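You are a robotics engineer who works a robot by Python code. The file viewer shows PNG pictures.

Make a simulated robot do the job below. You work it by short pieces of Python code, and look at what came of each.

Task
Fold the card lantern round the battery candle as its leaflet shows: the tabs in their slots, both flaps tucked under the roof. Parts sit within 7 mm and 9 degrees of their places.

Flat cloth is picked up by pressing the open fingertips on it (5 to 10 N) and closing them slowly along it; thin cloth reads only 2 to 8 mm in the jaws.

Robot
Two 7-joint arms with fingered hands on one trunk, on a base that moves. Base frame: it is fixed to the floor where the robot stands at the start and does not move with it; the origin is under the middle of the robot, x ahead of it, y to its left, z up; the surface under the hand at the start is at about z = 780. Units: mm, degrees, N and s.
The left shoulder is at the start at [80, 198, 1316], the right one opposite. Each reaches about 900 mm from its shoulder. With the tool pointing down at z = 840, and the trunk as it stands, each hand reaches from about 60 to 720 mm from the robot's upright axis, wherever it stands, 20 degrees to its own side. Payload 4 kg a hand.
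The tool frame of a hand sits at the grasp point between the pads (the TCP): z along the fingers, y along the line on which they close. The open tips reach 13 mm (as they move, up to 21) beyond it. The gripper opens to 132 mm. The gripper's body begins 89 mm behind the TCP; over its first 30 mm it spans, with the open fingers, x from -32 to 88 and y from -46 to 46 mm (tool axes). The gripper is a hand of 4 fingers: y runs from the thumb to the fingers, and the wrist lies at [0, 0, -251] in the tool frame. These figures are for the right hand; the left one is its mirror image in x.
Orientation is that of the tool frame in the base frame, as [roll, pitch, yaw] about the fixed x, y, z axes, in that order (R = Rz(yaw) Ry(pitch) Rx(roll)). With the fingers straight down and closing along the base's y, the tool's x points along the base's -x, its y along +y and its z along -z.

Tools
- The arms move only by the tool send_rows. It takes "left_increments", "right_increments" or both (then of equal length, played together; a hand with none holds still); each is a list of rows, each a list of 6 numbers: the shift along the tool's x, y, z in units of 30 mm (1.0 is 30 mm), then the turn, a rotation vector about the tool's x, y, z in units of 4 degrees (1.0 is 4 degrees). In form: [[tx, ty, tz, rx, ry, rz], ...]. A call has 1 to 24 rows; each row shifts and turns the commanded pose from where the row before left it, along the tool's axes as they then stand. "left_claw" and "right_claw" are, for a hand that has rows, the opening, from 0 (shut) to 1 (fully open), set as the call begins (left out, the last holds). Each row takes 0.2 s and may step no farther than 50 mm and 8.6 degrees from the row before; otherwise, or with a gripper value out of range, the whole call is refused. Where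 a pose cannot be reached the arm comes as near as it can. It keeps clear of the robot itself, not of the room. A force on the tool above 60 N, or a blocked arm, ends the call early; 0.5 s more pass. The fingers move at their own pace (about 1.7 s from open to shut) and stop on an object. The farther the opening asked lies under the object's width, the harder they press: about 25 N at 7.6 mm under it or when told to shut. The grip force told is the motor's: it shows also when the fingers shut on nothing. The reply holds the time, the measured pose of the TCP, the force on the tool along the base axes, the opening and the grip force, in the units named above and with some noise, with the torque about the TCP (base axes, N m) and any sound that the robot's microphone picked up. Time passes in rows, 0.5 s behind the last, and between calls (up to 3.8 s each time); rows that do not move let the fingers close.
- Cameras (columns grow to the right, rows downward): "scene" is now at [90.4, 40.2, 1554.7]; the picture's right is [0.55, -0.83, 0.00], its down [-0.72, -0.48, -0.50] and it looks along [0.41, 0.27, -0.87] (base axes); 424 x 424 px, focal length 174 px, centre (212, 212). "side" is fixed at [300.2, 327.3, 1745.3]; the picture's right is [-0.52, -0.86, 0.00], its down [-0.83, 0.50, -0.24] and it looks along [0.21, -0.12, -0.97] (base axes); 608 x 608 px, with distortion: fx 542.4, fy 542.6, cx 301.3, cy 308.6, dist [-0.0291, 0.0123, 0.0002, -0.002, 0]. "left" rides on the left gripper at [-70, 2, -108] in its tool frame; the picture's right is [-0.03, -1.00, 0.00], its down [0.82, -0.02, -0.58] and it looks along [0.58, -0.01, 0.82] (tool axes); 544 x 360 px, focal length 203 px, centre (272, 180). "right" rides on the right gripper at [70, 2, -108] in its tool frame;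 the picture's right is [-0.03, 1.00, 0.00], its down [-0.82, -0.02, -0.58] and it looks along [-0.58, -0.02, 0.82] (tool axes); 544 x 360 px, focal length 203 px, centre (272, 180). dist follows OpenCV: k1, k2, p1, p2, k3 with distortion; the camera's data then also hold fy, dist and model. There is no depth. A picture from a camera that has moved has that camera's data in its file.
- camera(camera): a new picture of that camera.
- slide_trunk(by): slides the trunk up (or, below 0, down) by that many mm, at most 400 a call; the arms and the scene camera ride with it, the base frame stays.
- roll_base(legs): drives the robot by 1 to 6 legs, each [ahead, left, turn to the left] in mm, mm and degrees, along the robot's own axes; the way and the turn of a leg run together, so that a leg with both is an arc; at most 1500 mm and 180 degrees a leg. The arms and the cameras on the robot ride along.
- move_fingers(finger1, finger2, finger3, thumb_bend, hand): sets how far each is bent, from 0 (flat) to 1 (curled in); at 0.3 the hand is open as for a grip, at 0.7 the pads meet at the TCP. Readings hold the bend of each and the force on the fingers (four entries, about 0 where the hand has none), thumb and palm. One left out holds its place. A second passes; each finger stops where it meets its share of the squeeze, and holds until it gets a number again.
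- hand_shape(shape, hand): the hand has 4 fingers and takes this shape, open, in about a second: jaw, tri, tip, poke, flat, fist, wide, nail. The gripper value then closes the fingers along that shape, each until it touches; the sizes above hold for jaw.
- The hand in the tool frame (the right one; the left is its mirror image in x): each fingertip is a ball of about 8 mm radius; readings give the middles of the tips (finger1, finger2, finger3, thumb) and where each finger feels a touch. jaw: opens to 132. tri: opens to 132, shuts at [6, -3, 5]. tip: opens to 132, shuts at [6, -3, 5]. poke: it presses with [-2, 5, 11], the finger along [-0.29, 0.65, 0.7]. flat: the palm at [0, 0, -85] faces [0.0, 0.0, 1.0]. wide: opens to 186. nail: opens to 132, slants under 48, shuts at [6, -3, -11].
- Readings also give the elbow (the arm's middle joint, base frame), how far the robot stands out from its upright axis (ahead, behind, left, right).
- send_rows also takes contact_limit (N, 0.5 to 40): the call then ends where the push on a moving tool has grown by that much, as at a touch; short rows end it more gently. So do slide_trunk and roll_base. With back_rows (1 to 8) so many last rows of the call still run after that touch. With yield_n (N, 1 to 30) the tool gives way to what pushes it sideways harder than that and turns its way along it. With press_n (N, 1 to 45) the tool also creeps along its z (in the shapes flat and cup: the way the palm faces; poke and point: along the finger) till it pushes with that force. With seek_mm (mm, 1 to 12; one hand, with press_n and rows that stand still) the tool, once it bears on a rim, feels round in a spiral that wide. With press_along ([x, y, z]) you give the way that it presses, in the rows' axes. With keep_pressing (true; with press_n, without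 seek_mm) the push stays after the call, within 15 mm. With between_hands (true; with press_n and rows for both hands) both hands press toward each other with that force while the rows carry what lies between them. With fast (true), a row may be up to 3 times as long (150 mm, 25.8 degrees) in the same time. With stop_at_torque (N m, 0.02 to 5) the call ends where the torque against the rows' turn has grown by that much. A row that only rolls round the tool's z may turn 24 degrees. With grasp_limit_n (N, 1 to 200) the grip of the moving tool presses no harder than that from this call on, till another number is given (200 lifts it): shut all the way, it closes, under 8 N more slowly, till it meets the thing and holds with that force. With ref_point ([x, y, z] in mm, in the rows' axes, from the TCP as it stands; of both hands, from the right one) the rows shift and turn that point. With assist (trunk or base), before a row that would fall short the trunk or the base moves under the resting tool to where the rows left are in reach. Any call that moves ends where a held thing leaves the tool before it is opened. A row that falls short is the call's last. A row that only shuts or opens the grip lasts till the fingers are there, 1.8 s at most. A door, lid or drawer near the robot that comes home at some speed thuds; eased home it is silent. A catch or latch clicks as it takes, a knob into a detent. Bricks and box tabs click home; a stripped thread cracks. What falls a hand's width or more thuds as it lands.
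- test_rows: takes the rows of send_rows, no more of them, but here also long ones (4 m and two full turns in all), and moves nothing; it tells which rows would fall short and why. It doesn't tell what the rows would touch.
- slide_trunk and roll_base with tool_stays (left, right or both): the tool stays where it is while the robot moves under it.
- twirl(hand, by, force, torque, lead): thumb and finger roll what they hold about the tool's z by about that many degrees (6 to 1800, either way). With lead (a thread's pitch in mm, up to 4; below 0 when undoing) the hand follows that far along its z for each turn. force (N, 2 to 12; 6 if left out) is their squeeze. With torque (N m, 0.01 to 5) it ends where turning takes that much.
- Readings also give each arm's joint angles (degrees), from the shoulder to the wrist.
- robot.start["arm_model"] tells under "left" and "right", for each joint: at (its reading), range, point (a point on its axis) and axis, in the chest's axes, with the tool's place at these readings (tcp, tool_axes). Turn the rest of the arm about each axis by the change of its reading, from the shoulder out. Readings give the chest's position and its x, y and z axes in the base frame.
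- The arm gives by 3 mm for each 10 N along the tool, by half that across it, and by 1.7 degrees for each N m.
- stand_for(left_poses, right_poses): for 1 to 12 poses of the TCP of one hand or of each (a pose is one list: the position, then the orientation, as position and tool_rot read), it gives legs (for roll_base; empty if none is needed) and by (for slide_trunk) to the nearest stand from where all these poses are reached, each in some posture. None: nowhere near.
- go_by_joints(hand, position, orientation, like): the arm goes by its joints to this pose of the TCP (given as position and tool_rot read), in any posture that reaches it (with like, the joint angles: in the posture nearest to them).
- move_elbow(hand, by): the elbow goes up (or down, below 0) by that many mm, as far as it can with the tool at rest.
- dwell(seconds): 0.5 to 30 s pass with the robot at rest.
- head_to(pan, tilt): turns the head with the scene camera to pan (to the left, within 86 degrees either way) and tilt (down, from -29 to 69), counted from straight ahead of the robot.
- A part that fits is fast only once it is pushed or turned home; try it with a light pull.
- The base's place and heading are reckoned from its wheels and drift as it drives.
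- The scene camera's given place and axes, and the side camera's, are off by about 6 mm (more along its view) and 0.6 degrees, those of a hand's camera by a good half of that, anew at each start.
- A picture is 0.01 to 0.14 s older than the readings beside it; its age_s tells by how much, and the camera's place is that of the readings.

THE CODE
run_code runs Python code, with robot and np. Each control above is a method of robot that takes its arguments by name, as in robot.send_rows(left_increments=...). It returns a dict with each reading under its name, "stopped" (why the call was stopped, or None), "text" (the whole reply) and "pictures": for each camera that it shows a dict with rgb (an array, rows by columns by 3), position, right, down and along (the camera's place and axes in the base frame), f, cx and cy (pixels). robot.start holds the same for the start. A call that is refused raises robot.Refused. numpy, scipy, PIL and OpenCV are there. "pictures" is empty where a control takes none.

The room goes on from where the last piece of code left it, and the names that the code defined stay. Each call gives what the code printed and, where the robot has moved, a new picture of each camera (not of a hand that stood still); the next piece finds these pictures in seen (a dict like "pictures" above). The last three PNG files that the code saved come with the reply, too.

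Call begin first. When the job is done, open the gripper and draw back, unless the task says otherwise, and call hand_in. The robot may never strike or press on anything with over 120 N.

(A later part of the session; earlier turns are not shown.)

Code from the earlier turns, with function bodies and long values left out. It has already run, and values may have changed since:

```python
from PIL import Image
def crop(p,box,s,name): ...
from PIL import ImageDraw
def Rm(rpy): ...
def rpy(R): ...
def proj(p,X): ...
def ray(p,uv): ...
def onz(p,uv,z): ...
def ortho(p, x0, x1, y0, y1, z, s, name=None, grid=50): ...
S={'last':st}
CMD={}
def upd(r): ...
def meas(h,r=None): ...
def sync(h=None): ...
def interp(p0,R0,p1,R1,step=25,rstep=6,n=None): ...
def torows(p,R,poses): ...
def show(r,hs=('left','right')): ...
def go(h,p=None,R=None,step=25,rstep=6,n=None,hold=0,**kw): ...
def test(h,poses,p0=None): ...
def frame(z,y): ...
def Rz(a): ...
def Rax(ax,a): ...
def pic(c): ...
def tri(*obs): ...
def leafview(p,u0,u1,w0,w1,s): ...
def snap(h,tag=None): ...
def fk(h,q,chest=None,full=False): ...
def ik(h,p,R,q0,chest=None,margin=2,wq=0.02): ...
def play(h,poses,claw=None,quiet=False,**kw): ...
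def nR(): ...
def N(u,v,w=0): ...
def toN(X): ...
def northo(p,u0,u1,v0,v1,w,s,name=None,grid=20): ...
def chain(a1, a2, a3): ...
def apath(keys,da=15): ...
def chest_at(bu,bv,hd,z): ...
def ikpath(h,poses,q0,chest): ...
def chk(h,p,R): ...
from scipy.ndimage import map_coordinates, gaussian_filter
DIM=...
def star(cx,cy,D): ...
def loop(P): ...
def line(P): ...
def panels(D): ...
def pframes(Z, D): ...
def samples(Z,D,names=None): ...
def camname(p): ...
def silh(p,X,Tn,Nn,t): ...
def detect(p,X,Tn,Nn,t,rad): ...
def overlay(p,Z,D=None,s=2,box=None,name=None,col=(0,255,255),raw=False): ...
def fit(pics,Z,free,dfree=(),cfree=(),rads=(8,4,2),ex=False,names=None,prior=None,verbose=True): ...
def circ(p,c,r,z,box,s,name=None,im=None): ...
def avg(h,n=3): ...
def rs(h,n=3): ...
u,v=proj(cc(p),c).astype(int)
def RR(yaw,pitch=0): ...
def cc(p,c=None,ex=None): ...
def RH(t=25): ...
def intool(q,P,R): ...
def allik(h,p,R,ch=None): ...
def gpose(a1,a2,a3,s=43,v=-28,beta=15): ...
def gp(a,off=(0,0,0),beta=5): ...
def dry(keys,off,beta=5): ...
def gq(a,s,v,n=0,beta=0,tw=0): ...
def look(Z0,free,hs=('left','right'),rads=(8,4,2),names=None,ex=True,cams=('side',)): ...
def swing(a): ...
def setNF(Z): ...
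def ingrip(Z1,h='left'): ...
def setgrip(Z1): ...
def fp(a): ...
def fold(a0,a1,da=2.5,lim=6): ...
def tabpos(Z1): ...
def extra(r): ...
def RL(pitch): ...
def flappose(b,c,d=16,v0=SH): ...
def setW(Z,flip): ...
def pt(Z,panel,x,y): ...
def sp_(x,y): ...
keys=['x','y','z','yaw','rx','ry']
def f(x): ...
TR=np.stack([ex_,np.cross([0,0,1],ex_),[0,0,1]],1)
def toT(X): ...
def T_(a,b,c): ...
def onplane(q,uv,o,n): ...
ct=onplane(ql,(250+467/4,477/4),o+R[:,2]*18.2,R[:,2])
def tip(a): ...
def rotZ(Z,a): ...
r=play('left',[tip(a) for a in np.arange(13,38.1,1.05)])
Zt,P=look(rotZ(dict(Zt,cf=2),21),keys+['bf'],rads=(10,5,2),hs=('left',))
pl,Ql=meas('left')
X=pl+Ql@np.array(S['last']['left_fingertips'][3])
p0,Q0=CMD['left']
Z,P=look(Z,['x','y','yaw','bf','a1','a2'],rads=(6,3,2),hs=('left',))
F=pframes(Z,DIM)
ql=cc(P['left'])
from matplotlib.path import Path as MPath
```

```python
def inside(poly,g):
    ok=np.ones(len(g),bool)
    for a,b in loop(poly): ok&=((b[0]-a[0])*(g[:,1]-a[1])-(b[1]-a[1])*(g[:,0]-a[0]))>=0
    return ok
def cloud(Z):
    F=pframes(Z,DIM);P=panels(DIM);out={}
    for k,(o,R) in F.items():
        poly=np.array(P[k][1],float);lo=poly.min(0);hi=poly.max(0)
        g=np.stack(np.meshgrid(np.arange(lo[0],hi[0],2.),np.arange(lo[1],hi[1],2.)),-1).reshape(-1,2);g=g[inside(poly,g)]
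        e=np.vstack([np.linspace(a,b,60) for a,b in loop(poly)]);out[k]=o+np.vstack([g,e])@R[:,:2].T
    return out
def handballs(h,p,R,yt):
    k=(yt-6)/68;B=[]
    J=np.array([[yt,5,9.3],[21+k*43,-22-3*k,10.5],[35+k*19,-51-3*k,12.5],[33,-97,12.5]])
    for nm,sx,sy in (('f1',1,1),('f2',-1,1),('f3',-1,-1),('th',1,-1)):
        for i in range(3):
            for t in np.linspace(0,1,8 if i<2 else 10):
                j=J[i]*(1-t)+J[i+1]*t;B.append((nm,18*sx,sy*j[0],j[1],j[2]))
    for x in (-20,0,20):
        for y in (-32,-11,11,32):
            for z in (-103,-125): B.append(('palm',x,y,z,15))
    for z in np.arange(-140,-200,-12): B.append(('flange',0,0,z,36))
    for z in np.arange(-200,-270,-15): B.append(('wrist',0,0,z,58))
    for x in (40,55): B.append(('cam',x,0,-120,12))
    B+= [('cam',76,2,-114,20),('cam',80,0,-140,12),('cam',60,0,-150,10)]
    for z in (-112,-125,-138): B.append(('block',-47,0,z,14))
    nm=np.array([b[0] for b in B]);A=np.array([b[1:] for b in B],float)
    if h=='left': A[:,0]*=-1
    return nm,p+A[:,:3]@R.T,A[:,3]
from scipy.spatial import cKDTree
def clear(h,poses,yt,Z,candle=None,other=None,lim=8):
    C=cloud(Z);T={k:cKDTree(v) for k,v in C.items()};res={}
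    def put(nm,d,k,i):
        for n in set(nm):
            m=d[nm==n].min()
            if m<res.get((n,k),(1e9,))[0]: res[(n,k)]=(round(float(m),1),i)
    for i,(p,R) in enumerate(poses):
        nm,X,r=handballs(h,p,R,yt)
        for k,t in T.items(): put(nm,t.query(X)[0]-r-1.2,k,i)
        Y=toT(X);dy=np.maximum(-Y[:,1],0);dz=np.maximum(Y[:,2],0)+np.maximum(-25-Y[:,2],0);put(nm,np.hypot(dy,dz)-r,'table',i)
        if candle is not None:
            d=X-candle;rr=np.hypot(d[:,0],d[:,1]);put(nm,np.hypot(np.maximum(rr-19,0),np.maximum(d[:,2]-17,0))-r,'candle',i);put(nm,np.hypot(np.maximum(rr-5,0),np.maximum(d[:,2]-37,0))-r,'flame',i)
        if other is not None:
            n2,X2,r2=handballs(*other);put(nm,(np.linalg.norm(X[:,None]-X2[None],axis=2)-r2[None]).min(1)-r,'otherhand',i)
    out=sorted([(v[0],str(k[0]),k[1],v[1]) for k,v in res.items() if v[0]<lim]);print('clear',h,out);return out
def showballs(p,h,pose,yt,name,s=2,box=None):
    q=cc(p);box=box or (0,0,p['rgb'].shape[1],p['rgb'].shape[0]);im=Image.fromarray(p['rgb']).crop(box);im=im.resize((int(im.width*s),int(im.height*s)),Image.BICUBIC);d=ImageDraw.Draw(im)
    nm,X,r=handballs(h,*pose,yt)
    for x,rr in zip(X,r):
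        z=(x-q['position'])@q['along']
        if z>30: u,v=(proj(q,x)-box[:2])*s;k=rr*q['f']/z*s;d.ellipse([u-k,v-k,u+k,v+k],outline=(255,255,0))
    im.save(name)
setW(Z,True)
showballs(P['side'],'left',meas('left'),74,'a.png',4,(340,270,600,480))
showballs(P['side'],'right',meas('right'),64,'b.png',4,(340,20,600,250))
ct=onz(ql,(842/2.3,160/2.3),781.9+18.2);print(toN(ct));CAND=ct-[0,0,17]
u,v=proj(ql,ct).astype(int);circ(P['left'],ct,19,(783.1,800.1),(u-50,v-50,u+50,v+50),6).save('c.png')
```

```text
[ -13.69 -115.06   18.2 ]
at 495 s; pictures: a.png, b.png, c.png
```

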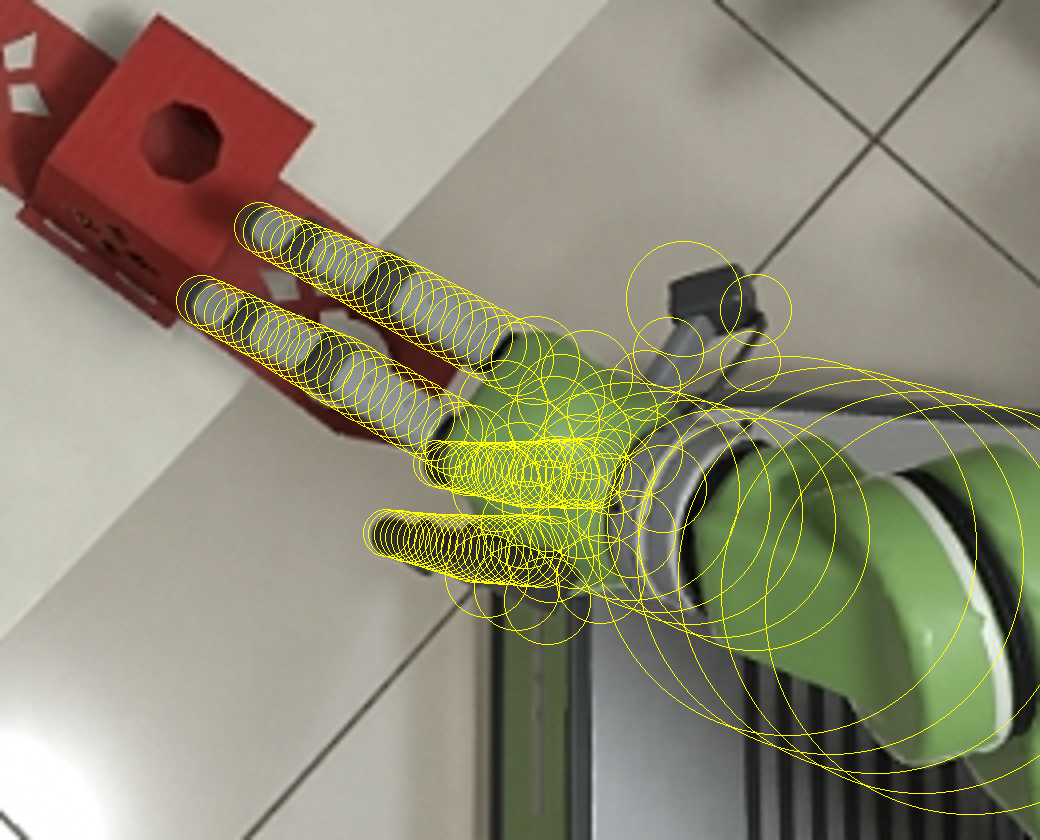

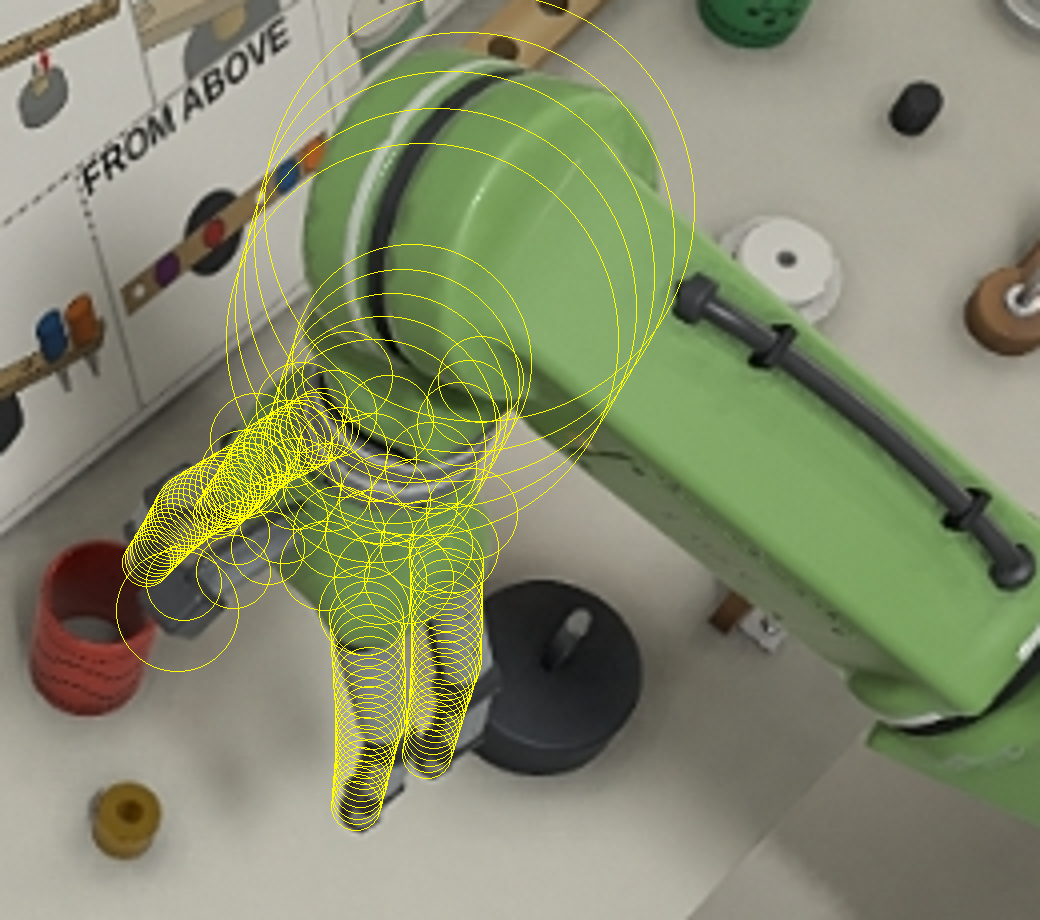

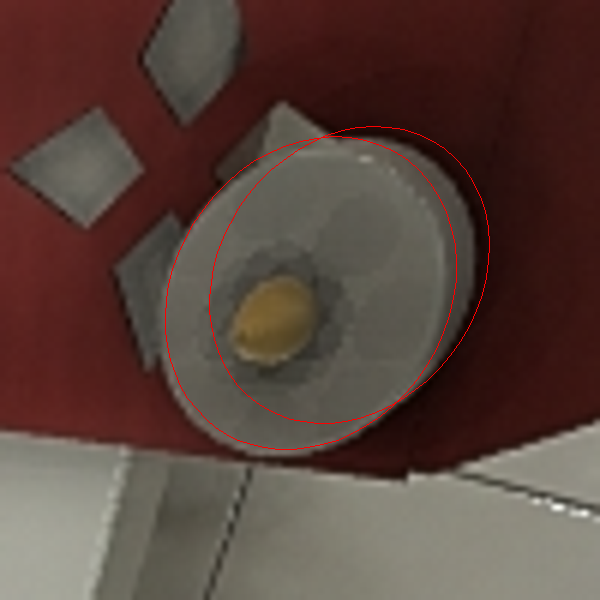

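```python
CAND=N(-15,-114.5,1.2)
def YT(h): 
    t=np.array(S['last'][h+'_fingertips']);return float(np.abs(t[:,1]).mean())
def oth(h):
    o='left' if h=='right' else 'right';return (o,*meas(o),YT(o))
def sgo(h,p,R=None,yt=None,minc=3,ignore=(),**kw):
    R=CMD[h][1] if R is None else R
    ps=interp(*CMD[h],np.array(p,float),R,8,4);bad=[]
    for y in set([round(YT(h)),round(yt or YT(h))]):
        bad+=[c for c in clear(h,ps,y,Z,CAND,oth(h)) if c[0]<minc and c[2] not in ignore and (c[1],c[2]) not in ignore]
    if bad: raise RuntimeError('too close %s'%bad)
    r=go(h,p,R,**kw)
    if r['stopped'] or r.get('short'): raise RuntimeError('stopped')
    return r
rs('left');rs('right')
sgo('left',N(-130,-160,150),step=15,claw=0.1,yt=14)
RG=frame([0,0,-1],nR()@[-1,0,0])
sgo('right',N(60,10,200),Rz(60)@CMD['right'][1],step=15,rstep=5)
sgo('right',N(0,0,135),RG,step=12,rstep=5,claw=0.82)
rs('right')
Z1,P=look(Z,['x','y','yaw'],rads=(6,3,2),hs=('right',))
Z.update(Z1);setW(Z,True);RG=frame([0,0,-1],nR()@[-1,0,0])
overlay(P['right'],Z,s=2,name='a.png')
```

```text
clear left []
clear left []
t=499.5 stopped=None
 left p=[212.3, 156.7, 933.0] rot=[141.9, -4.0, 110.4] F=[0.1, 0.2, 0.0] T=[0.02, 0.06, 0.04] w=27.7 gf=0.1 ff=[0.0, 0.0, 0.0, 0.0, 0.0, 0.0] q=[-22.7, -39.9, 96.4, 59.6, 32.5, -93.1, 14.6]
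clear right []
t=502.6 stopped=None
 right p=[442.7, 45.6, 981.2] rot=[-179.9, 0.1, 156.7] F=[0.1, 0.4, 1.2] T=[0.01, -0.03, 0.01] w=112.4 gf=0.1 ff=[0.1, 0.0, 0.0, 0.0, 0.0, 0.0] q=[8.0, 15.2, 84.2, 16.6, 67.3, -156.6, 48.2]
clear right []
t=505.6 stopped=None
 right p=[412.7, 95.6, 915.1] rot=[180.0, 0.0, -157.7] F=[0.2, 0.2, -0.1] T=[-0.02, 0.0, 0.02] w=105.2 gf=0.0 ff=[0.0, 0.0, 0.0, 0.0, 0.0, 0.0] q=[1.7, 15.3, 66.7, 29.3, 57.1, -144.2, -1.3]
{'x': 411.66, 'y': 96.88, 'yaw': 112.29} n [283, 146] med [0.17, 0.26]
at 507 s; pictures: scene, right, left, side, a.png
```

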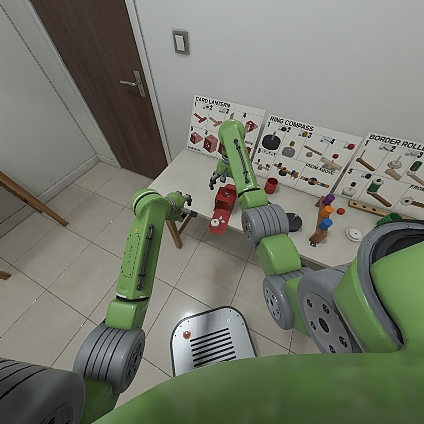

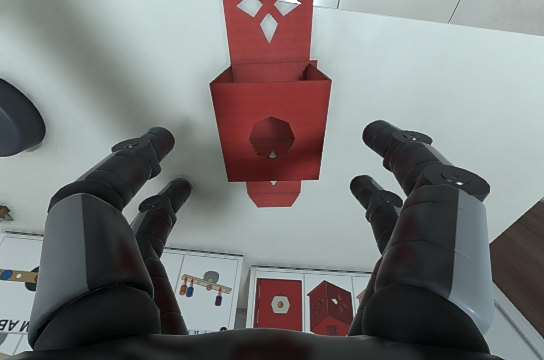

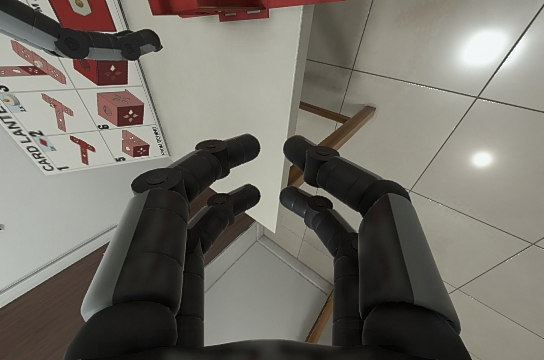

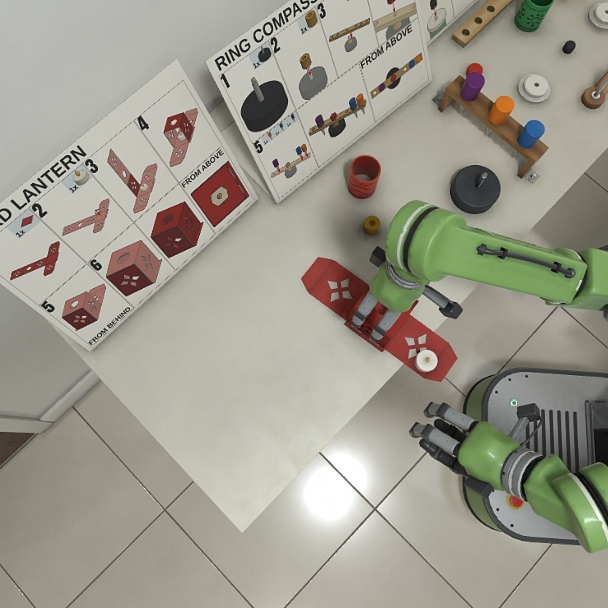

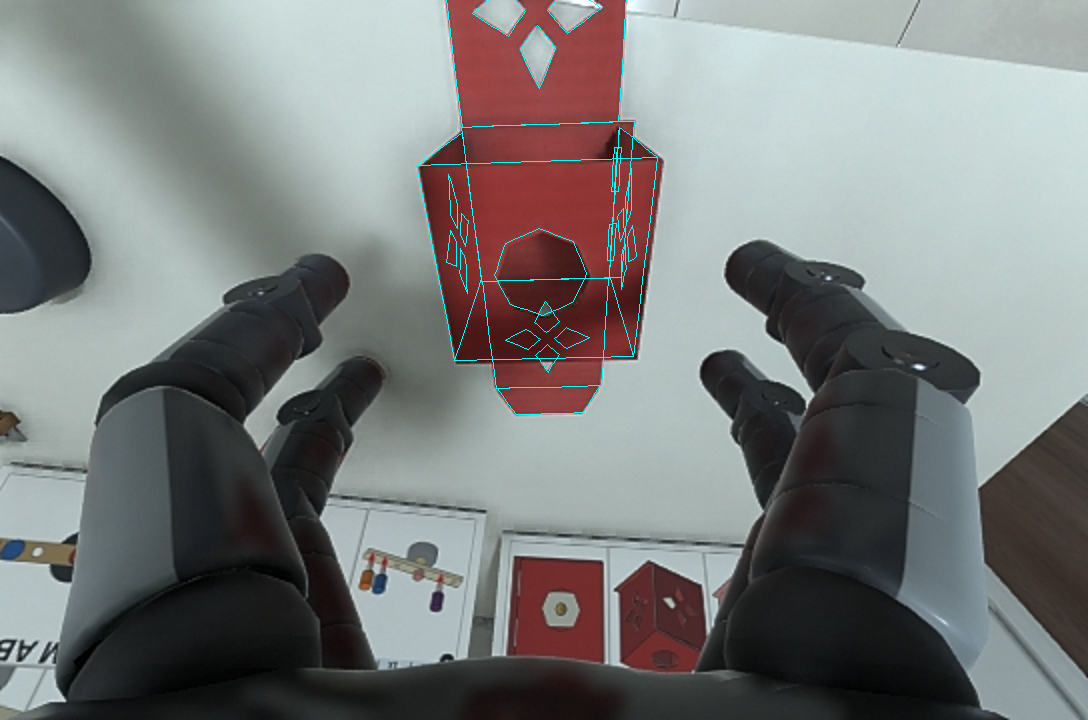

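```python
def fine(h,p,R=None,tol=0.8,it=3,**kw):
    R=CMD[h][1] if R is None else R
    for i in range(it):
        pm,Rq=rs(h,2);e=np.array(p)-pm
        if np.linalg.norm(e)<tol: break
        CMD[h]=(pm,Rq);r=go(h,pm+e*0.8,R,n=2,hold=1,quiet=True,**kw)
        if r['stopped']: print(r['stopped']);break
    pm,Rq=rs(h,2);print('fine',h,(toN(pm)-toN(p)).round(1))
def griptube(RG):
    sgo('right',N(0,0,83),RG,step=5,contact_limit=4)
    fine('right',N(0,0,83),RG,tol=1.2)
    r=go('right',claw=0.3,hold=10,grasp_limit_n=6);print(r['right_fingertips'])
    rs('right')
griptube(RG)
p0,Q0=CMD['right']
tgt=np.array([442,143,p0[2]+2.5]);dy=126.7-Z['yaw']
go('right',p0+[0,0,2.5],n=3)
r=go('right',tgt,Rz(dy)@Q0,step=2.5,contact_limit=4)
r=go('right',tgt-[0,0,3],n=3,hold=2);r2=upd(robot.dwell(seconds=2));print(r2['right_position'],r2['right_mean force'],p0)
Z1,P=look(dict(Z,x=442,y=143,yaw=126.7),['x','y','z','yaw','bf'],rads=(6,3,2),hs=('right',))
Z.update(Z1,z=781.9);setW(Z,True)
ct=onz(cc(P['side']),(0,0),800)
overlay(P['side'],Z,s=5,box=(250,230,470,420),name='a.png')
```

```text
clear right [(7.2, 'f3', 'back', 6), (7.2, 'f3', 'roof', 6), (7.2, 'th', 'back', 6), (7.2, 'th', 'roof', 6)]
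t=509.7 stopped=None
 right p=[412.0, 97.3, 864.6] rot=[180.0, 0.0, -157.7] F=[-0.1, -0.7, 0.5] T=[-0.01, 0.04, 0.02] w=105.2 gf=0.1 ff=[0.0, 0.0, 0.0, 0.1, 0.1, 0.1] q=[1.6, 13.8, 59.0, 34.1, 50.8, -135.7, -7.5]
fine right [-0.3  0.5 -0.1]
t=514.9 stopped=None
 right p=[411.9, 97.4, 864.7] rot=[180.0, 0.0, -157.7] F=[-0.1, -0.1, 0.9] T=[0.02, 0.01, -0.01] w=78.9 gf=5.7 ff=[4.3, 4.5, 6.6, 0.0, 2.1, 0.0] q=[1.6, 13.7, 59.0, 34.1, 50.8, -135.7, -7.4]
[[17.9, 43.7, 5.0], [-17.7, 44.6, 5.3], [-18.3, -49.0, 4.8], [18.7, -49.5, 6.2]]
t=517.3 stopped=None
 right p=[411.7, 96.1, 867.6] rot=[180.0, 0.1, -157.7] F=[-0.4, -0.4, -0.1] T=[-0.03, -0.01, 0.0] w=78.9 gf=6.2 ff=[4.2, 4.5, 6.7, 0.0, 2.2, 0.0] q=[1.6, 13.8, 59.5, 33.9, 51.1, -136.2, -7.1]
t=522.2 stopped=None
 right p=[441.8, 143.0, 867.3] rot=[-179.8, 0.3, -143.2] F=[-0.2, -0.5, -0.1] T=[0.05, 0.03, -0.01] w=78.9 gf=5.4 ff=[4.3, 4.6, 6.7, 0.0, 2.2, 0.0] q=[1.2, 32.7, 41.1, 29.1, 45.6, -128.5, -26.5]
t=523.3 stopped=None
 right p=[441.5, 142.5, 863.2] rot=[-179.8, 0.3, -143.2] F=[-0.1, 0.1, 0.2] T=[0.01, 0.0, 0.02] w=78.9 gf=6.2 ff=[4.3, 4.6, 6.7, 0.0, 2.1, 0.0] q=[1.2, 32.5, 40.8, 29.3, 45.3, -128.0, -26.8]
[441.6, 142.6, 863.2] [-0.03, -0.19, -0.02] [411.9   97.37 864.7 ]
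{'x': 444.19, 'y': 140.88, 'z': 783.35, 'yaw': 127.27, 'bf': -0.68} n [245, 146] med [0.19, 0.24]
at 525 s; pictures: scene, right, side, a.png
```

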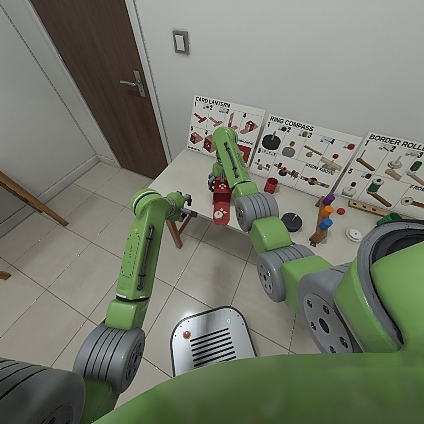

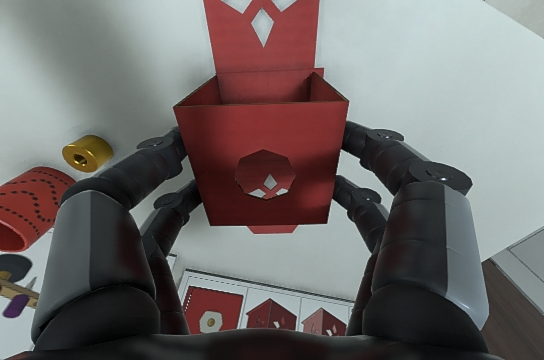

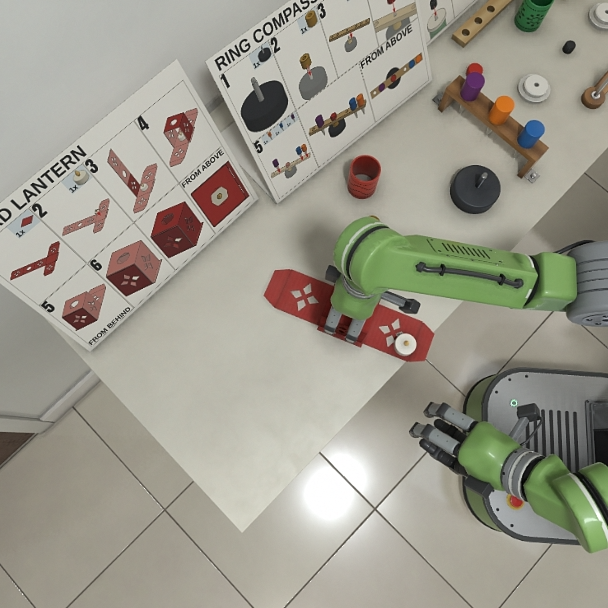

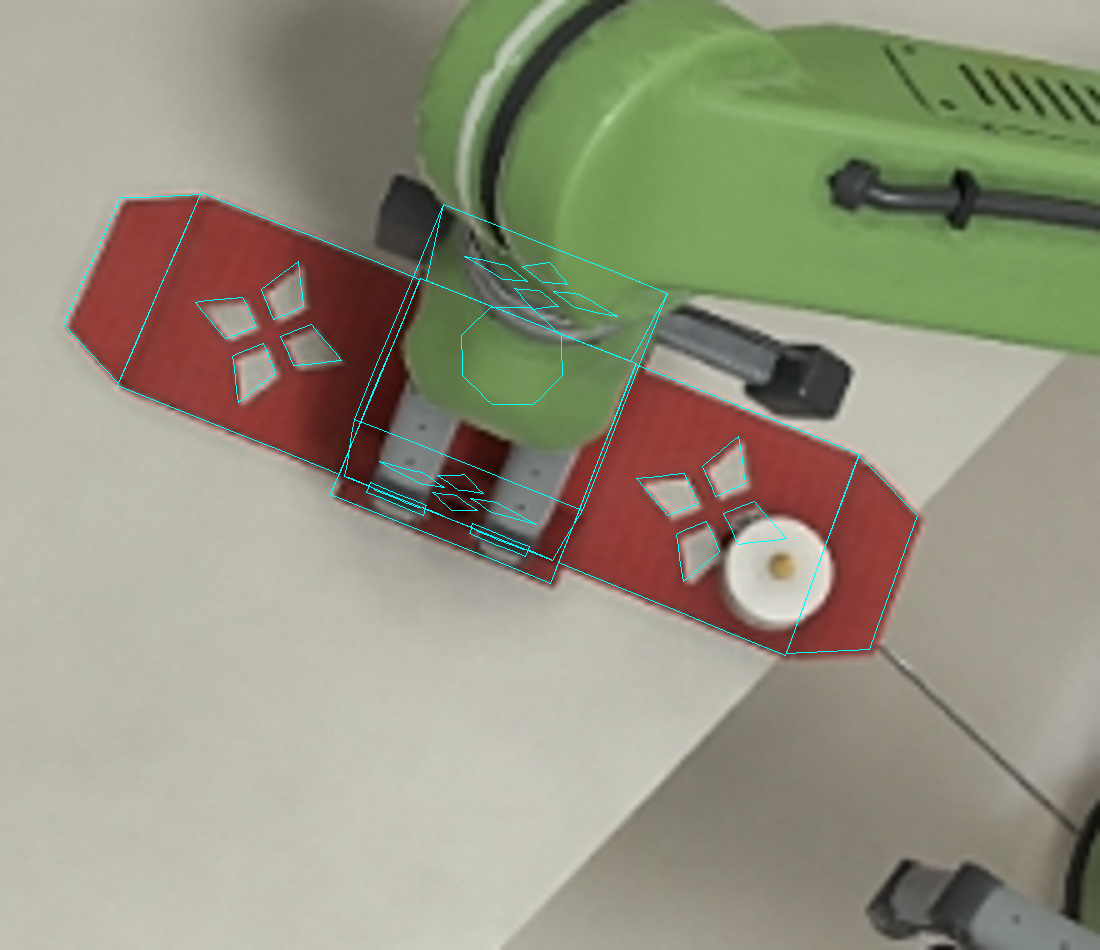

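```python
def settle():
    for i in range(6):
        r2=upd(robot.dwell(seconds=1.5));Fz=r2['right_mean force'][2]
        if Fz>0.7: break
        go('right',CMD['right'][0]-[0,0,0.8],n=1,hold=1,quiet=True)
    print('settled',r2['right_position'],r2['right_mean force'])
settle()
Z1,P=look(Z,['x','y','yaw'],rads=(4,2),hs=('right',));Z.update(Z1);setW(Z,True)
ct=onz(cc(P['side']),(250+779/5,230+571/5),800.1);print(toN(ct));CAND=ct-[0,0,17]
def RP(pitch,yaw=0): return Rz(yaw)@nR()@Rax([1,0,0],-pitch)@frame([0,1,0],[-1,0,0])
for pit in (15,20,25):
  for yt in (9,12,15):
    w=12.5+5*np.sin(np.radians(pit))+18*np.cos(np.radians(pit));v=-np.sqrt(27.5**2-yt**2)-(5*np.cos(np.radians(pit))-18*np.sin(np.radians(pit)))
    print(pit,yt,w,v);clear('left',[(N(0,v,w),RP(pit))],yt,Z,N(0,0,1.2),oth('left'),lim=12)
rs('left')
test('left',interp(*CMD['left'],N(-30,-175,90),RP(20),n=8)+[(N(-15,-160,31),RP(20)),(N(0,-24,31),RP(20))])
```

```text
settled [441.7, 142.7, 862.8] [-0.12, -0.45, 1.54]
{'x': 444.27, 'y': 140.96, 'yaw': 127.29} n [247, 147] med [0.18, 0.22]
[ -16.66 -115.92   18.2 ]
15 9 31.180760098715833 -26.156459239972534
clear left [(-0.8, 'f2', 'candle', 0), (-0.8, 'f3', 'candle', 0), (0.8, 'block', 'farflap', 0), (2.0, 'block', 'table', 0), (2.0, 'f2', 'floor', 0), (2.0, 'f3', 'floor', 0), (4.4, 'f1', 'front', 0), (4.4, 'f2', 'table', 0), (4.4, 'f3', 'table', 0), (5.4, 'f2', 'far', 0), (5.4, 'f3', 'far', 0), (5.4, 'th', 'back', 0), (7.2, 'block', 'far', 0), (7.3, 'f1', 'flame', 0), (7.3, 'th', 'flame', 0), (9.1, 'f2', 'front', 0), (9.5, 'f3', 'back', 0)]
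15 12 31.180760098715833 -24.914572382917214
clear left [(-0.8, 'f2', 'candle', 0), (-0.8, 'f3', 'candle', 0), (0.8, 'block', 'farflap', 0), (2.0, 'block', 'table', 0), (2.0, 'f2', 'floor', 0), (2.0, 'f3', 'floor', 0), (2.3, 'f1', 'front', 0), (3.3, 'th', 'back', 0), (4.4, 'f2', 'table', 0), (4.4, 'f3', 'table', 0), (5.6, 'f2', 'far', 0), (5.6, 'f3', 'far', 0), (6.3, 'block', 'far', 0), (6.9, 'f2', 'front', 0), (7.3, 'f3', 'back', 0), (7.8, 'f1', 'flame', 0), (7.8, 'th', 'flame', 0)]
15 15 31.180760098715833 -23.21974746283219
clear left [(-0.8, 'f2', 'candle', 0), (-0.8, 'f3', 'candle', 0), (0.2, 'f1', 'front', 0), (0.8, 'block', 'farflap', 0), (1.2, 'th', 'back', 0), (2.0, 'block', 'table', 0), (2.0, 'f2', 'floor', 0), (2.0, 'f3', 'floor', 0), (4.4, 'f2', 'front', 0), (4.4, 'f2', 'table', 0), (4.4, 'f3', 'table', 0), (4.8, 'f3', 'back', 0), (5.2, 'block', 'far', 0), (6.0, 'f2', 'far', 0), (6.0, 'f3', 'far', 0), (8.5, 'f1', 'flame', 0), (8.5, 'th', 'flame', 0)]
20 9 31.124567890774696 -24.52767344444007
clear left [(-0.8, 'f2', 'candle', 0), (-0.8, 'f3', 'candle', 0), (2.0, 'f2', 'floor', 0), (2.0, 'f3', 'floor', 0), (2.4, 'f1', 'front', 0), (3.4, 'th', 'back', 0), (4.4, 'f2', 'table', 0), (4.4, 'f3', 'table', 0), (4.7, 'f1', 'flame', 0), (4.7, 'th', 'flame', 0), (6.5, 'f2', 'far', 0), (6.5, 'f3', 'far', 0), (8.7, 'f2', 'front', 0), (9.1, 'f3', 'back', 0), (11.3, 'block', 'farflap', 0)]
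20 12 31.124567890774696 -23.28578658738475
clear left [(-0.8, 'f2', 'candle', 0), (-0.8, 'f3', 'candle', 0), (0.5, 'f1', 'front', 0), (1.5, 'th', 'back', 0), (2.0, 'f2', 'floor', 0), (2.0, 'f3', 'floor', 0), (4.4, 'f2', 'table', 0), (4.4, 'f3', 'table', 0), (5.4, 'f1', 'flame', 0), (5.4, 'th', 'flame', 0), (6.5, 'f2', 'front', 0), (6.9, 'f3', 'back', 0), (7.0, 'f2', 'far', 0), (7.0, 'f3', 'far', 0), (11.3, 'block', 'farflap', 0)]
20 15 31.124567890774696 -21.590961667299723
clear left [(-1.6, 'f1', 'front', 0), (-0.8, 'f2', 'candle', 0), (-0.8, 'f3', 'candle', 0), (-0.5, 'th', 'back', 0), (2.0, 'f2', 'floor', 0), (2.0, 'f3', 'floor', 0), (4.0, 'f2', 'front', 0), (4.4, 'f2', 'table', 0), (4.4, 'f3', 'back', 0), (4.4, 'f3', 'table', 0), (6.4, 'f1', 'flame', 0), (6.4, 'th', 'flame', 0), (7.4, 'f2', 'far', 0), (7.4, 'f3', 'far', 0), (11.3, 'block', 'farflap', 0), (11.7, 'th', 'otherhand', 0)]
25 9 30.926631475363195 -22.909983144223226
clear left [(-0.8, 'f2', 'candle', 0), (-0.8, 'f3', 'candle', 0), (0.3, 'f1', 'front', 0), (1.3, 'th', 'back', 0), (2.0, 'f2', 'floor', 0), (2.0, 'f3', 'floor', 0), (2.1, 'f1', 'flame', 0), (2.1, 'th', 'flame', 0), (4.4, 'f2', 'table', 0), (4.4, 'f3', 'table', 0), (7.5, 'f2', 'far', 0), (7.5, 'f3', 'far', 0), (8.2, 'f2', 'front', 0), (8.6, 'f3', 'back', 0), (9.5, 'cam', 'otherhand', 0)]
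25 12 30.926631475363195 -21.668096287167906
clear left [(-1.5, 'f1', 'front', 0), (-0.8, 'f2', 'candle', 0), (-0.8, 'f3', 'candle', 0), (-0.4, 'th', 'back', 0), (2.0, 'f2', 'floor', 0), (2.0, 'f3', 'floor', 0), (3.1, 'f1', 'flame', 0), (3.1, 'th', 'flame', 0), (4.4, 'f2', 'table', 0), (4.4, 'f3', 'table', 0), (6.0, 'f2', 'front', 0), (6.4, 'f3', 'back', 0), (8.0, 'f2', 'far', 0), (8.0, 'f3', 'far', 0), (9.1, 'cam', 'otherhand', 0), (10.8, 'th', 'otherhand', 0)]
25 15 30.926631475363195 -19.97327136708288
clear left [(-3.5, 'f1', 'front', 0), (-2.4, 'th', 'back', 0), (-0.8, 'f2', 'candle', 0), (-0.8, 'f3', 'candle', 0), (2.0, 'f2', 'floor', 0), (2.0, 'f3', 'floor', 0), (3.5, 'f2', 'front', 0), (4.0, 'f3', 'back', 0), (4.4, 'f2', 'table', 0), (4.4, 'f3', 'table', 0), (4.5, 'f1', 'flame', 0), (4.5, 'th', 'flame', 0), (8.6, 'cam', 'otherhand', 0), (8.7, 'f2', 'far', 0), (8.7, 'f3', 'far', 0), (8.9, 'th', 'otherhand', 0)]
every row is in reach
left fingertips at the last pose, as now bent (base frame): [[424.0, 146.0, 827.0], [415.0, 139.0, 792.0], [432.0, 115.0, 793.0], [442.0, 122.0, 828.0]]
at 530 s; pictures: scene, side
```

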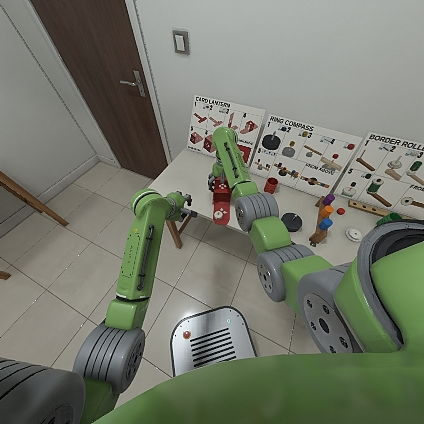

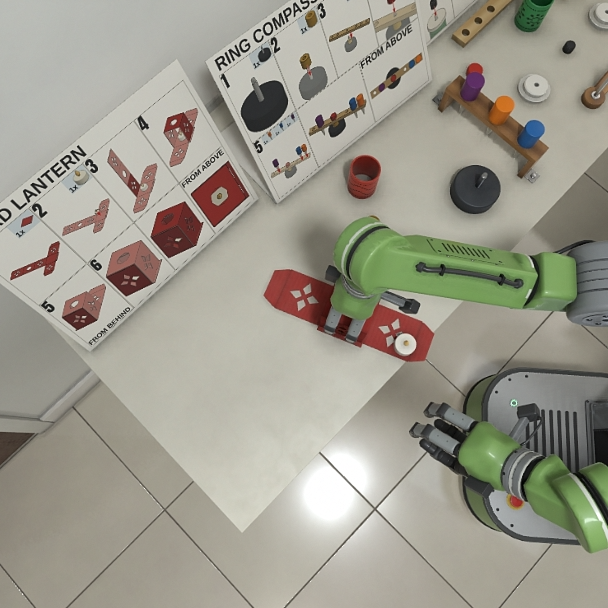

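```python
PIT=17
def pusher(cu,cv,yt,back=0,wt=14.0):
    s,c=np.sin(np.radians(PIT)),np.cos(np.radians(PIT))
    return N(cu,cv-np.sqrt(27.5**2-yt**2)-(5*c-18*s)-back,wt+5*s+18*c)
sgo('left',N(-60,-185,110),RP(PIT+10),step=12,rstep=4,claw=0.155,yt=18)
sgo('left',pusher(-16.7,-116,18,30,30),RP(PIT),step=8,rstep=3)
fine('left',pusher(-16.7,-116,18,25,16),RP(PIT))
print(S['last']['left_fingertips'])
Z1,P=look(Z,['x','y','z','yaw'],rads=(4,2),hs=('left',));print(toN([Z1['x'],Z1['y'],Z1['z']]))
overlay(P['left'],Z1,s=2.3,name='a.png')
```

```text
clear left []
clear left []
t=536.5 stopped=None
 left p=[258.9, 75.7, 891.6] rot=[-179.4, 63.0, -141.9] F=[0.7, -1.3, -0.9] T=[0.03, -0.01, 0.0] w=20.6 gf=0.1 ff=[0.0, 0.0, 0.1, 0.0, 0.0, 0.0] q=[-48.6, -44.9, 73.7, 73.1, -21.5, -56.9, 146.4]
clear left []
t=538.9 stopped=None
 left p=[301.4, 54.8, 829.4] rot=[-180.0, 72.7, -142.6] F=[-0.9, 0.1, -0.9] T=[0.0, 0.0, 0.03] w=20.6 gf=0.0 ff=[0.0, 0.1, 0.0, 0.0, 0.1, 0.0] q=[-54.8, -28.3, 52.9, 64.4, -51.7, -45.9, 171.7]
fine left [0.8 0.5 0.3]
[[-18.3, 18.0, 4.3], [18.0, 19.1, 6.1], [18.0, -17.5, 4.8], [-19.2, -17.8, 5.2]]
{'x': 444.05, 'y': 140.76, 'z': 780.64, 'yaw': 127.21} n [235, 235] med [0.18, 0.24]
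[ 0.03 -0.29 -1.26]
at 545 s; pictures: scene, left, side, a.png
```

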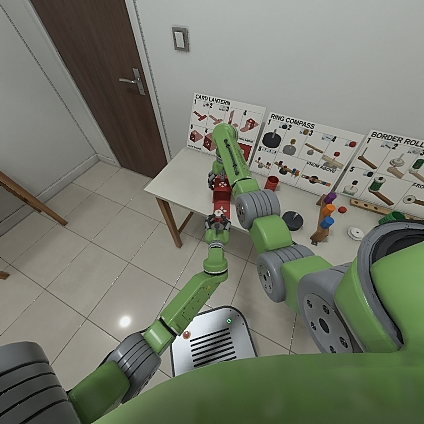

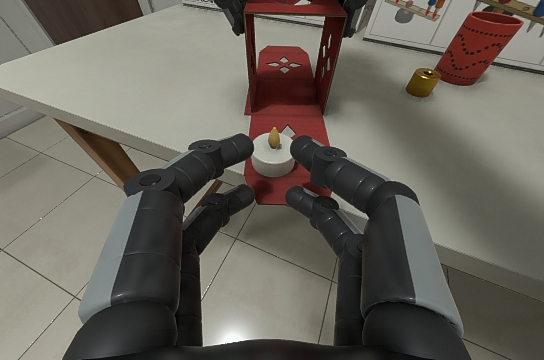

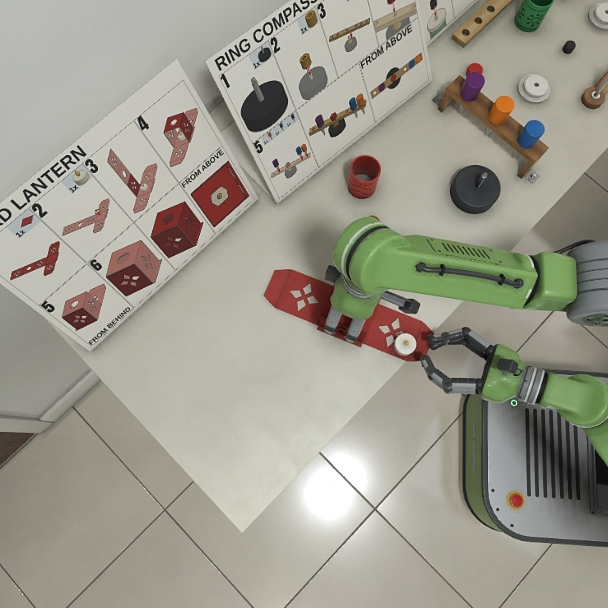

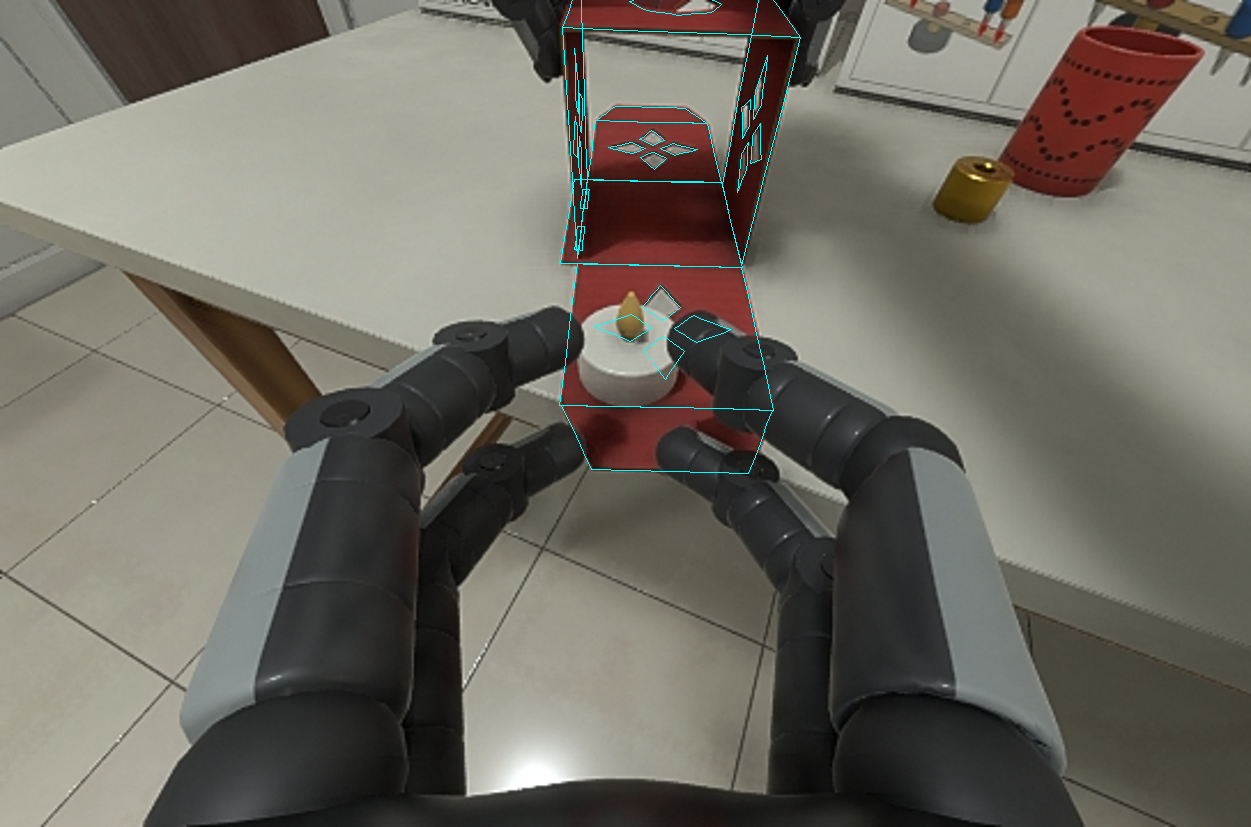

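```python
r=upd(robot.move_elbow(hand='left',by=-35));print(r['left_joint angles'],r['right_force'],r['chest position'])
rs('left')
r=go('left',pusher(-16.7,-116,18,5,13),RP(PIT),step=3,contact_limit=3)
r=go('left',pusher(-16.7,-116,18,-3,13),RP(PIT),step=1.5,contact_limit=3)
r=go('left',pusher(-1,-70,18,0,13),RP(PIT),step=2,contact_limit=3)
print(toN(rs('left')[0]),S['last']['left_finger forces'],S['last']['right_mean force'])
Z1,P=look(Z,['x','y','z','yaw'],rads=(4,2),hs=('left','right'));print(toN([Z1['x'],Z1['y'],Z1['z']]))
crop(P['left'],(172,20,372,240),4,'a.png');crop(P['right'],(172,0,372,120),4,'b.png')
```

```text
[-54.4, -26.0, 49.6, 65.8, -51.6, -45.6, 171.0] [0.7, 0.2, 1.2] [-97.9, -273.3, 1220.0]
t=549.5 stopped=None
 left p=[320.0, 70.6, 814.0] rot=[180.0, 73.0, -142.7] F=[0.2, 1.9, -0.3] T=[-0.01, -0.01, -0.03] w=20.6 gf=0.0 ff=[0.0, 0.1, 0.0, 0.0, 0.0, 0.0] q=[-52.3, -22.3, 48.3, 62.9, -51.8, -43.1, 169.6]
t=551.0 stopped=None
 left p=[325.8, 72.6, 813.7] rot=[179.9, 73.0, -142.8] F=[0.1, 0.5, 1.1] T=[0.01, 0.01, 0.05] w=20.6 gf=0.1 ff=[0.0, 0.0, 0.1, 0.1, 0.0, 0.0] q=[-51.8, -20.8, 47.8, 61.7, -51.7, -42.5, 169.2]
t=556.0 stopped=None
 left p=[370.2, 87.5, 810.9] rot=[180.0, 73.0, -142.7] F=[0.3, 0.5, -0.5] T=[-0.02, 0.02, 0.0] w=20.6 gf=0.0 ff=[0.1, 0.0, 0.1, 0.1, 0.0, 0.1] q=[-50.2, -9.5, 43.2, 54.0, -52.8, -40.2, 169.1]
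[ -2.32 -91.46  28.9 ] [0.0, 0.1, 0.1, 0.0, 0.1, 0.0] [0.11, 0.28, 0.95]
{'x': 442.81, 'y': 140.7, 'z': 782.14, 'yaw': 127.29} n [187, 242, 127] med [0.17, 0.26, 0.21]
[-0.67 -1.32  0.24]
at 558 s; pictures: scene, left, side, a.png, b.png
```

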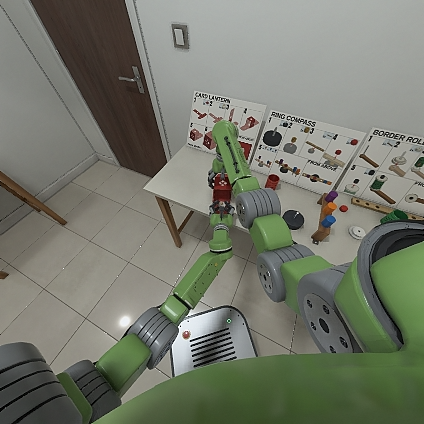

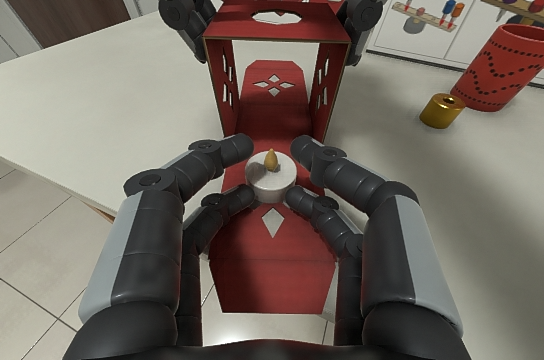

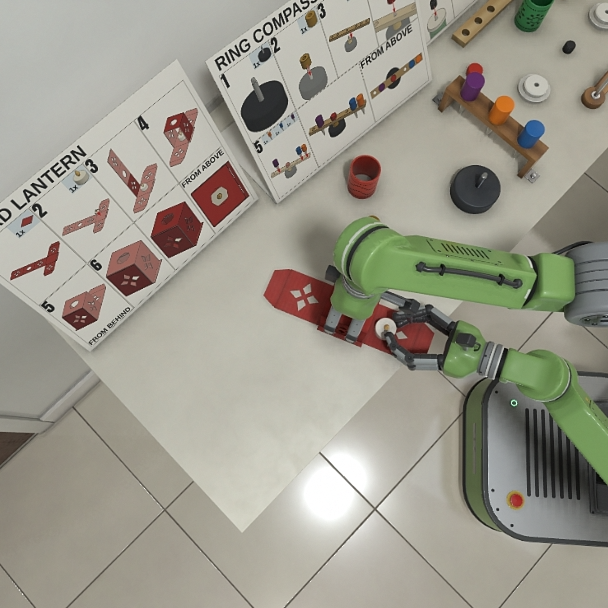

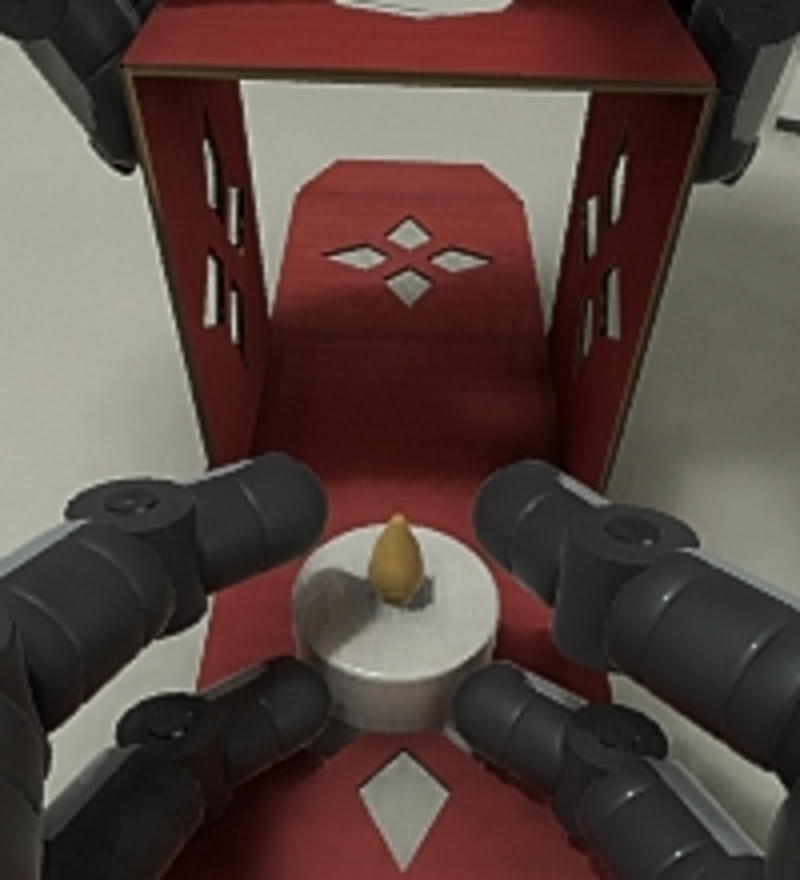

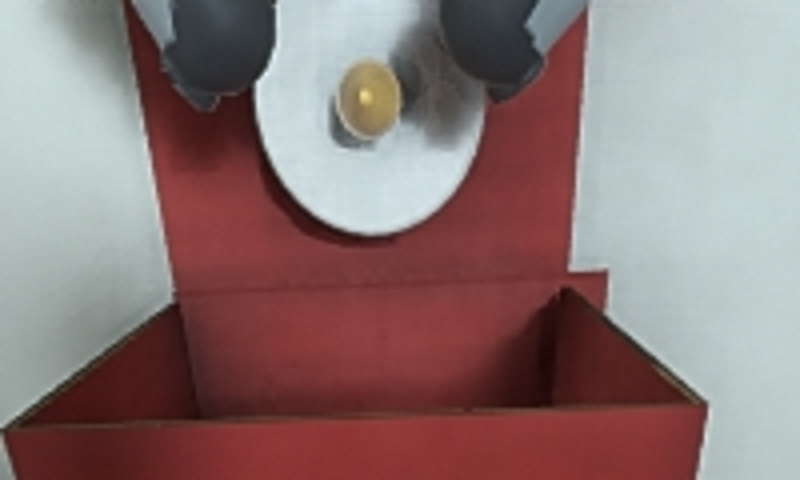

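```python
def findcandle(p,Zp,guess,rng=7,name=None):
    q=cc(p);o,R=pframes(Zp,DIM)['floor'];Gc=gaussian_filter(p['rgb'][...,1].astype(float),.7);im=p['rgb'].astype(float);red=(im[...,0]-im[...,1])/(im.sum(2)+20)
    a=np.linspace(0,2*np.pi,72,endpoint=False);c,s=np.cos(a),np.sin(a)
    def smp(I,X): uv=proj(q,X)-.5;return map_coordinates(I,[uv[:,1],uv[:,0]],order=1,mode='nearest')
    best=(-1e9,)
    for u in np.arange(-rng,rng+.1,.33)+guess[0]:
        for v in np.arange(-rng,rng+.1,.33)+guess[1]:
            sc=0
            for h in (18.2,1.2):
                ring=lambda r: o+np.stack([u+r*c,v+r*s,0*c+h],1)@R.T
                sc+=(np.clip(smp(Gc,ring(18.2))-smp(Gc,ring(19.8)),0,40)*(smp(red,ring(22))>.15)).sum()
            if sc>best[0]: best=(sc,u,v)
    ct=o+R@np.array([best[1],best[2],18.2])
    if name:
        uu,vv=proj(q,ct).astype(int);circ(p,ct,19,(ct[2]-17,ct[2]),(uu-50,vv-50,uu+50,vv+50),6).save(name)
    print('candle in floor frame',np.round(best[1:],1));return np.array(best[1:])
def relook(h,free=('x','y','z','yaw'),Z0=None,rads=(4,2)):
    p=pic(h);p['hand']=h;Zp,_,_,_=fit([p],Z0 or Z,list(free),rads=rads);return p,Zp
clear('left',[(pusher(0,-35,18,0,13),RP(PIT))],18,Z,None,oth('left'))
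r=go('left',pusher(0,-35,18,0,14),RP(PIT),step=2,contact_limit=3)
print(toN(rs('left')[0]),S['last']['left_finger forces'],S['last']['right_mean force'],S['last']['left_joint angles'])
p,Zp=relook('left');print(toN([Zp['x'],Zp['y'],Zp['z']]));findcandle(p,Zp,(0,35),name='a.png')
overlay(p,Zp,s=2.3,name='b.png')
```

```text
clear left [(2.7, 'f2', 'far', 0), (2.7, 'f3', 'far', 0), (4.9, 'f2', 'table', 0), (4.9, 'f3', 'table', 0), (7.8, 'f2', 'floor', 0), (7.8, 'f3', 'floor', 0)]
t=561.8 stopped=None
 left p=[401.1, 106.7, 813.4] rot=[180.0, 73.0, -142.7] F=[1.0, 0.5, 0.0] T=[-0.04, 0.0, 0.02] w=20.6 gf=0.0 ff=[0.0, 0.0, 0.0, 0.0, 0.0, 0.1] q=[-48.0, -1.5, 39.6, 48.6, -53.4, -37.4, 168.0]
[  1.12 -55.24  31.4 ] [0.0, 0.0, 0.1, 0.1, 0.0, 0.0] [0.04, 0.12, 1.55] [-48.0, -1.5, 39.6, 48.6, -53.4, -37.4, 168.0]
{'x': 442.37, 'y': 139.77, 'z': 780.98, 'yaw': 127.33} n [232] med [0.2]
[-0.2  -2.23 -0.92]
candle in floor frame [-0.1 34.9]
at 563 s; pictures: scene, left, side, a.png, b.png
```

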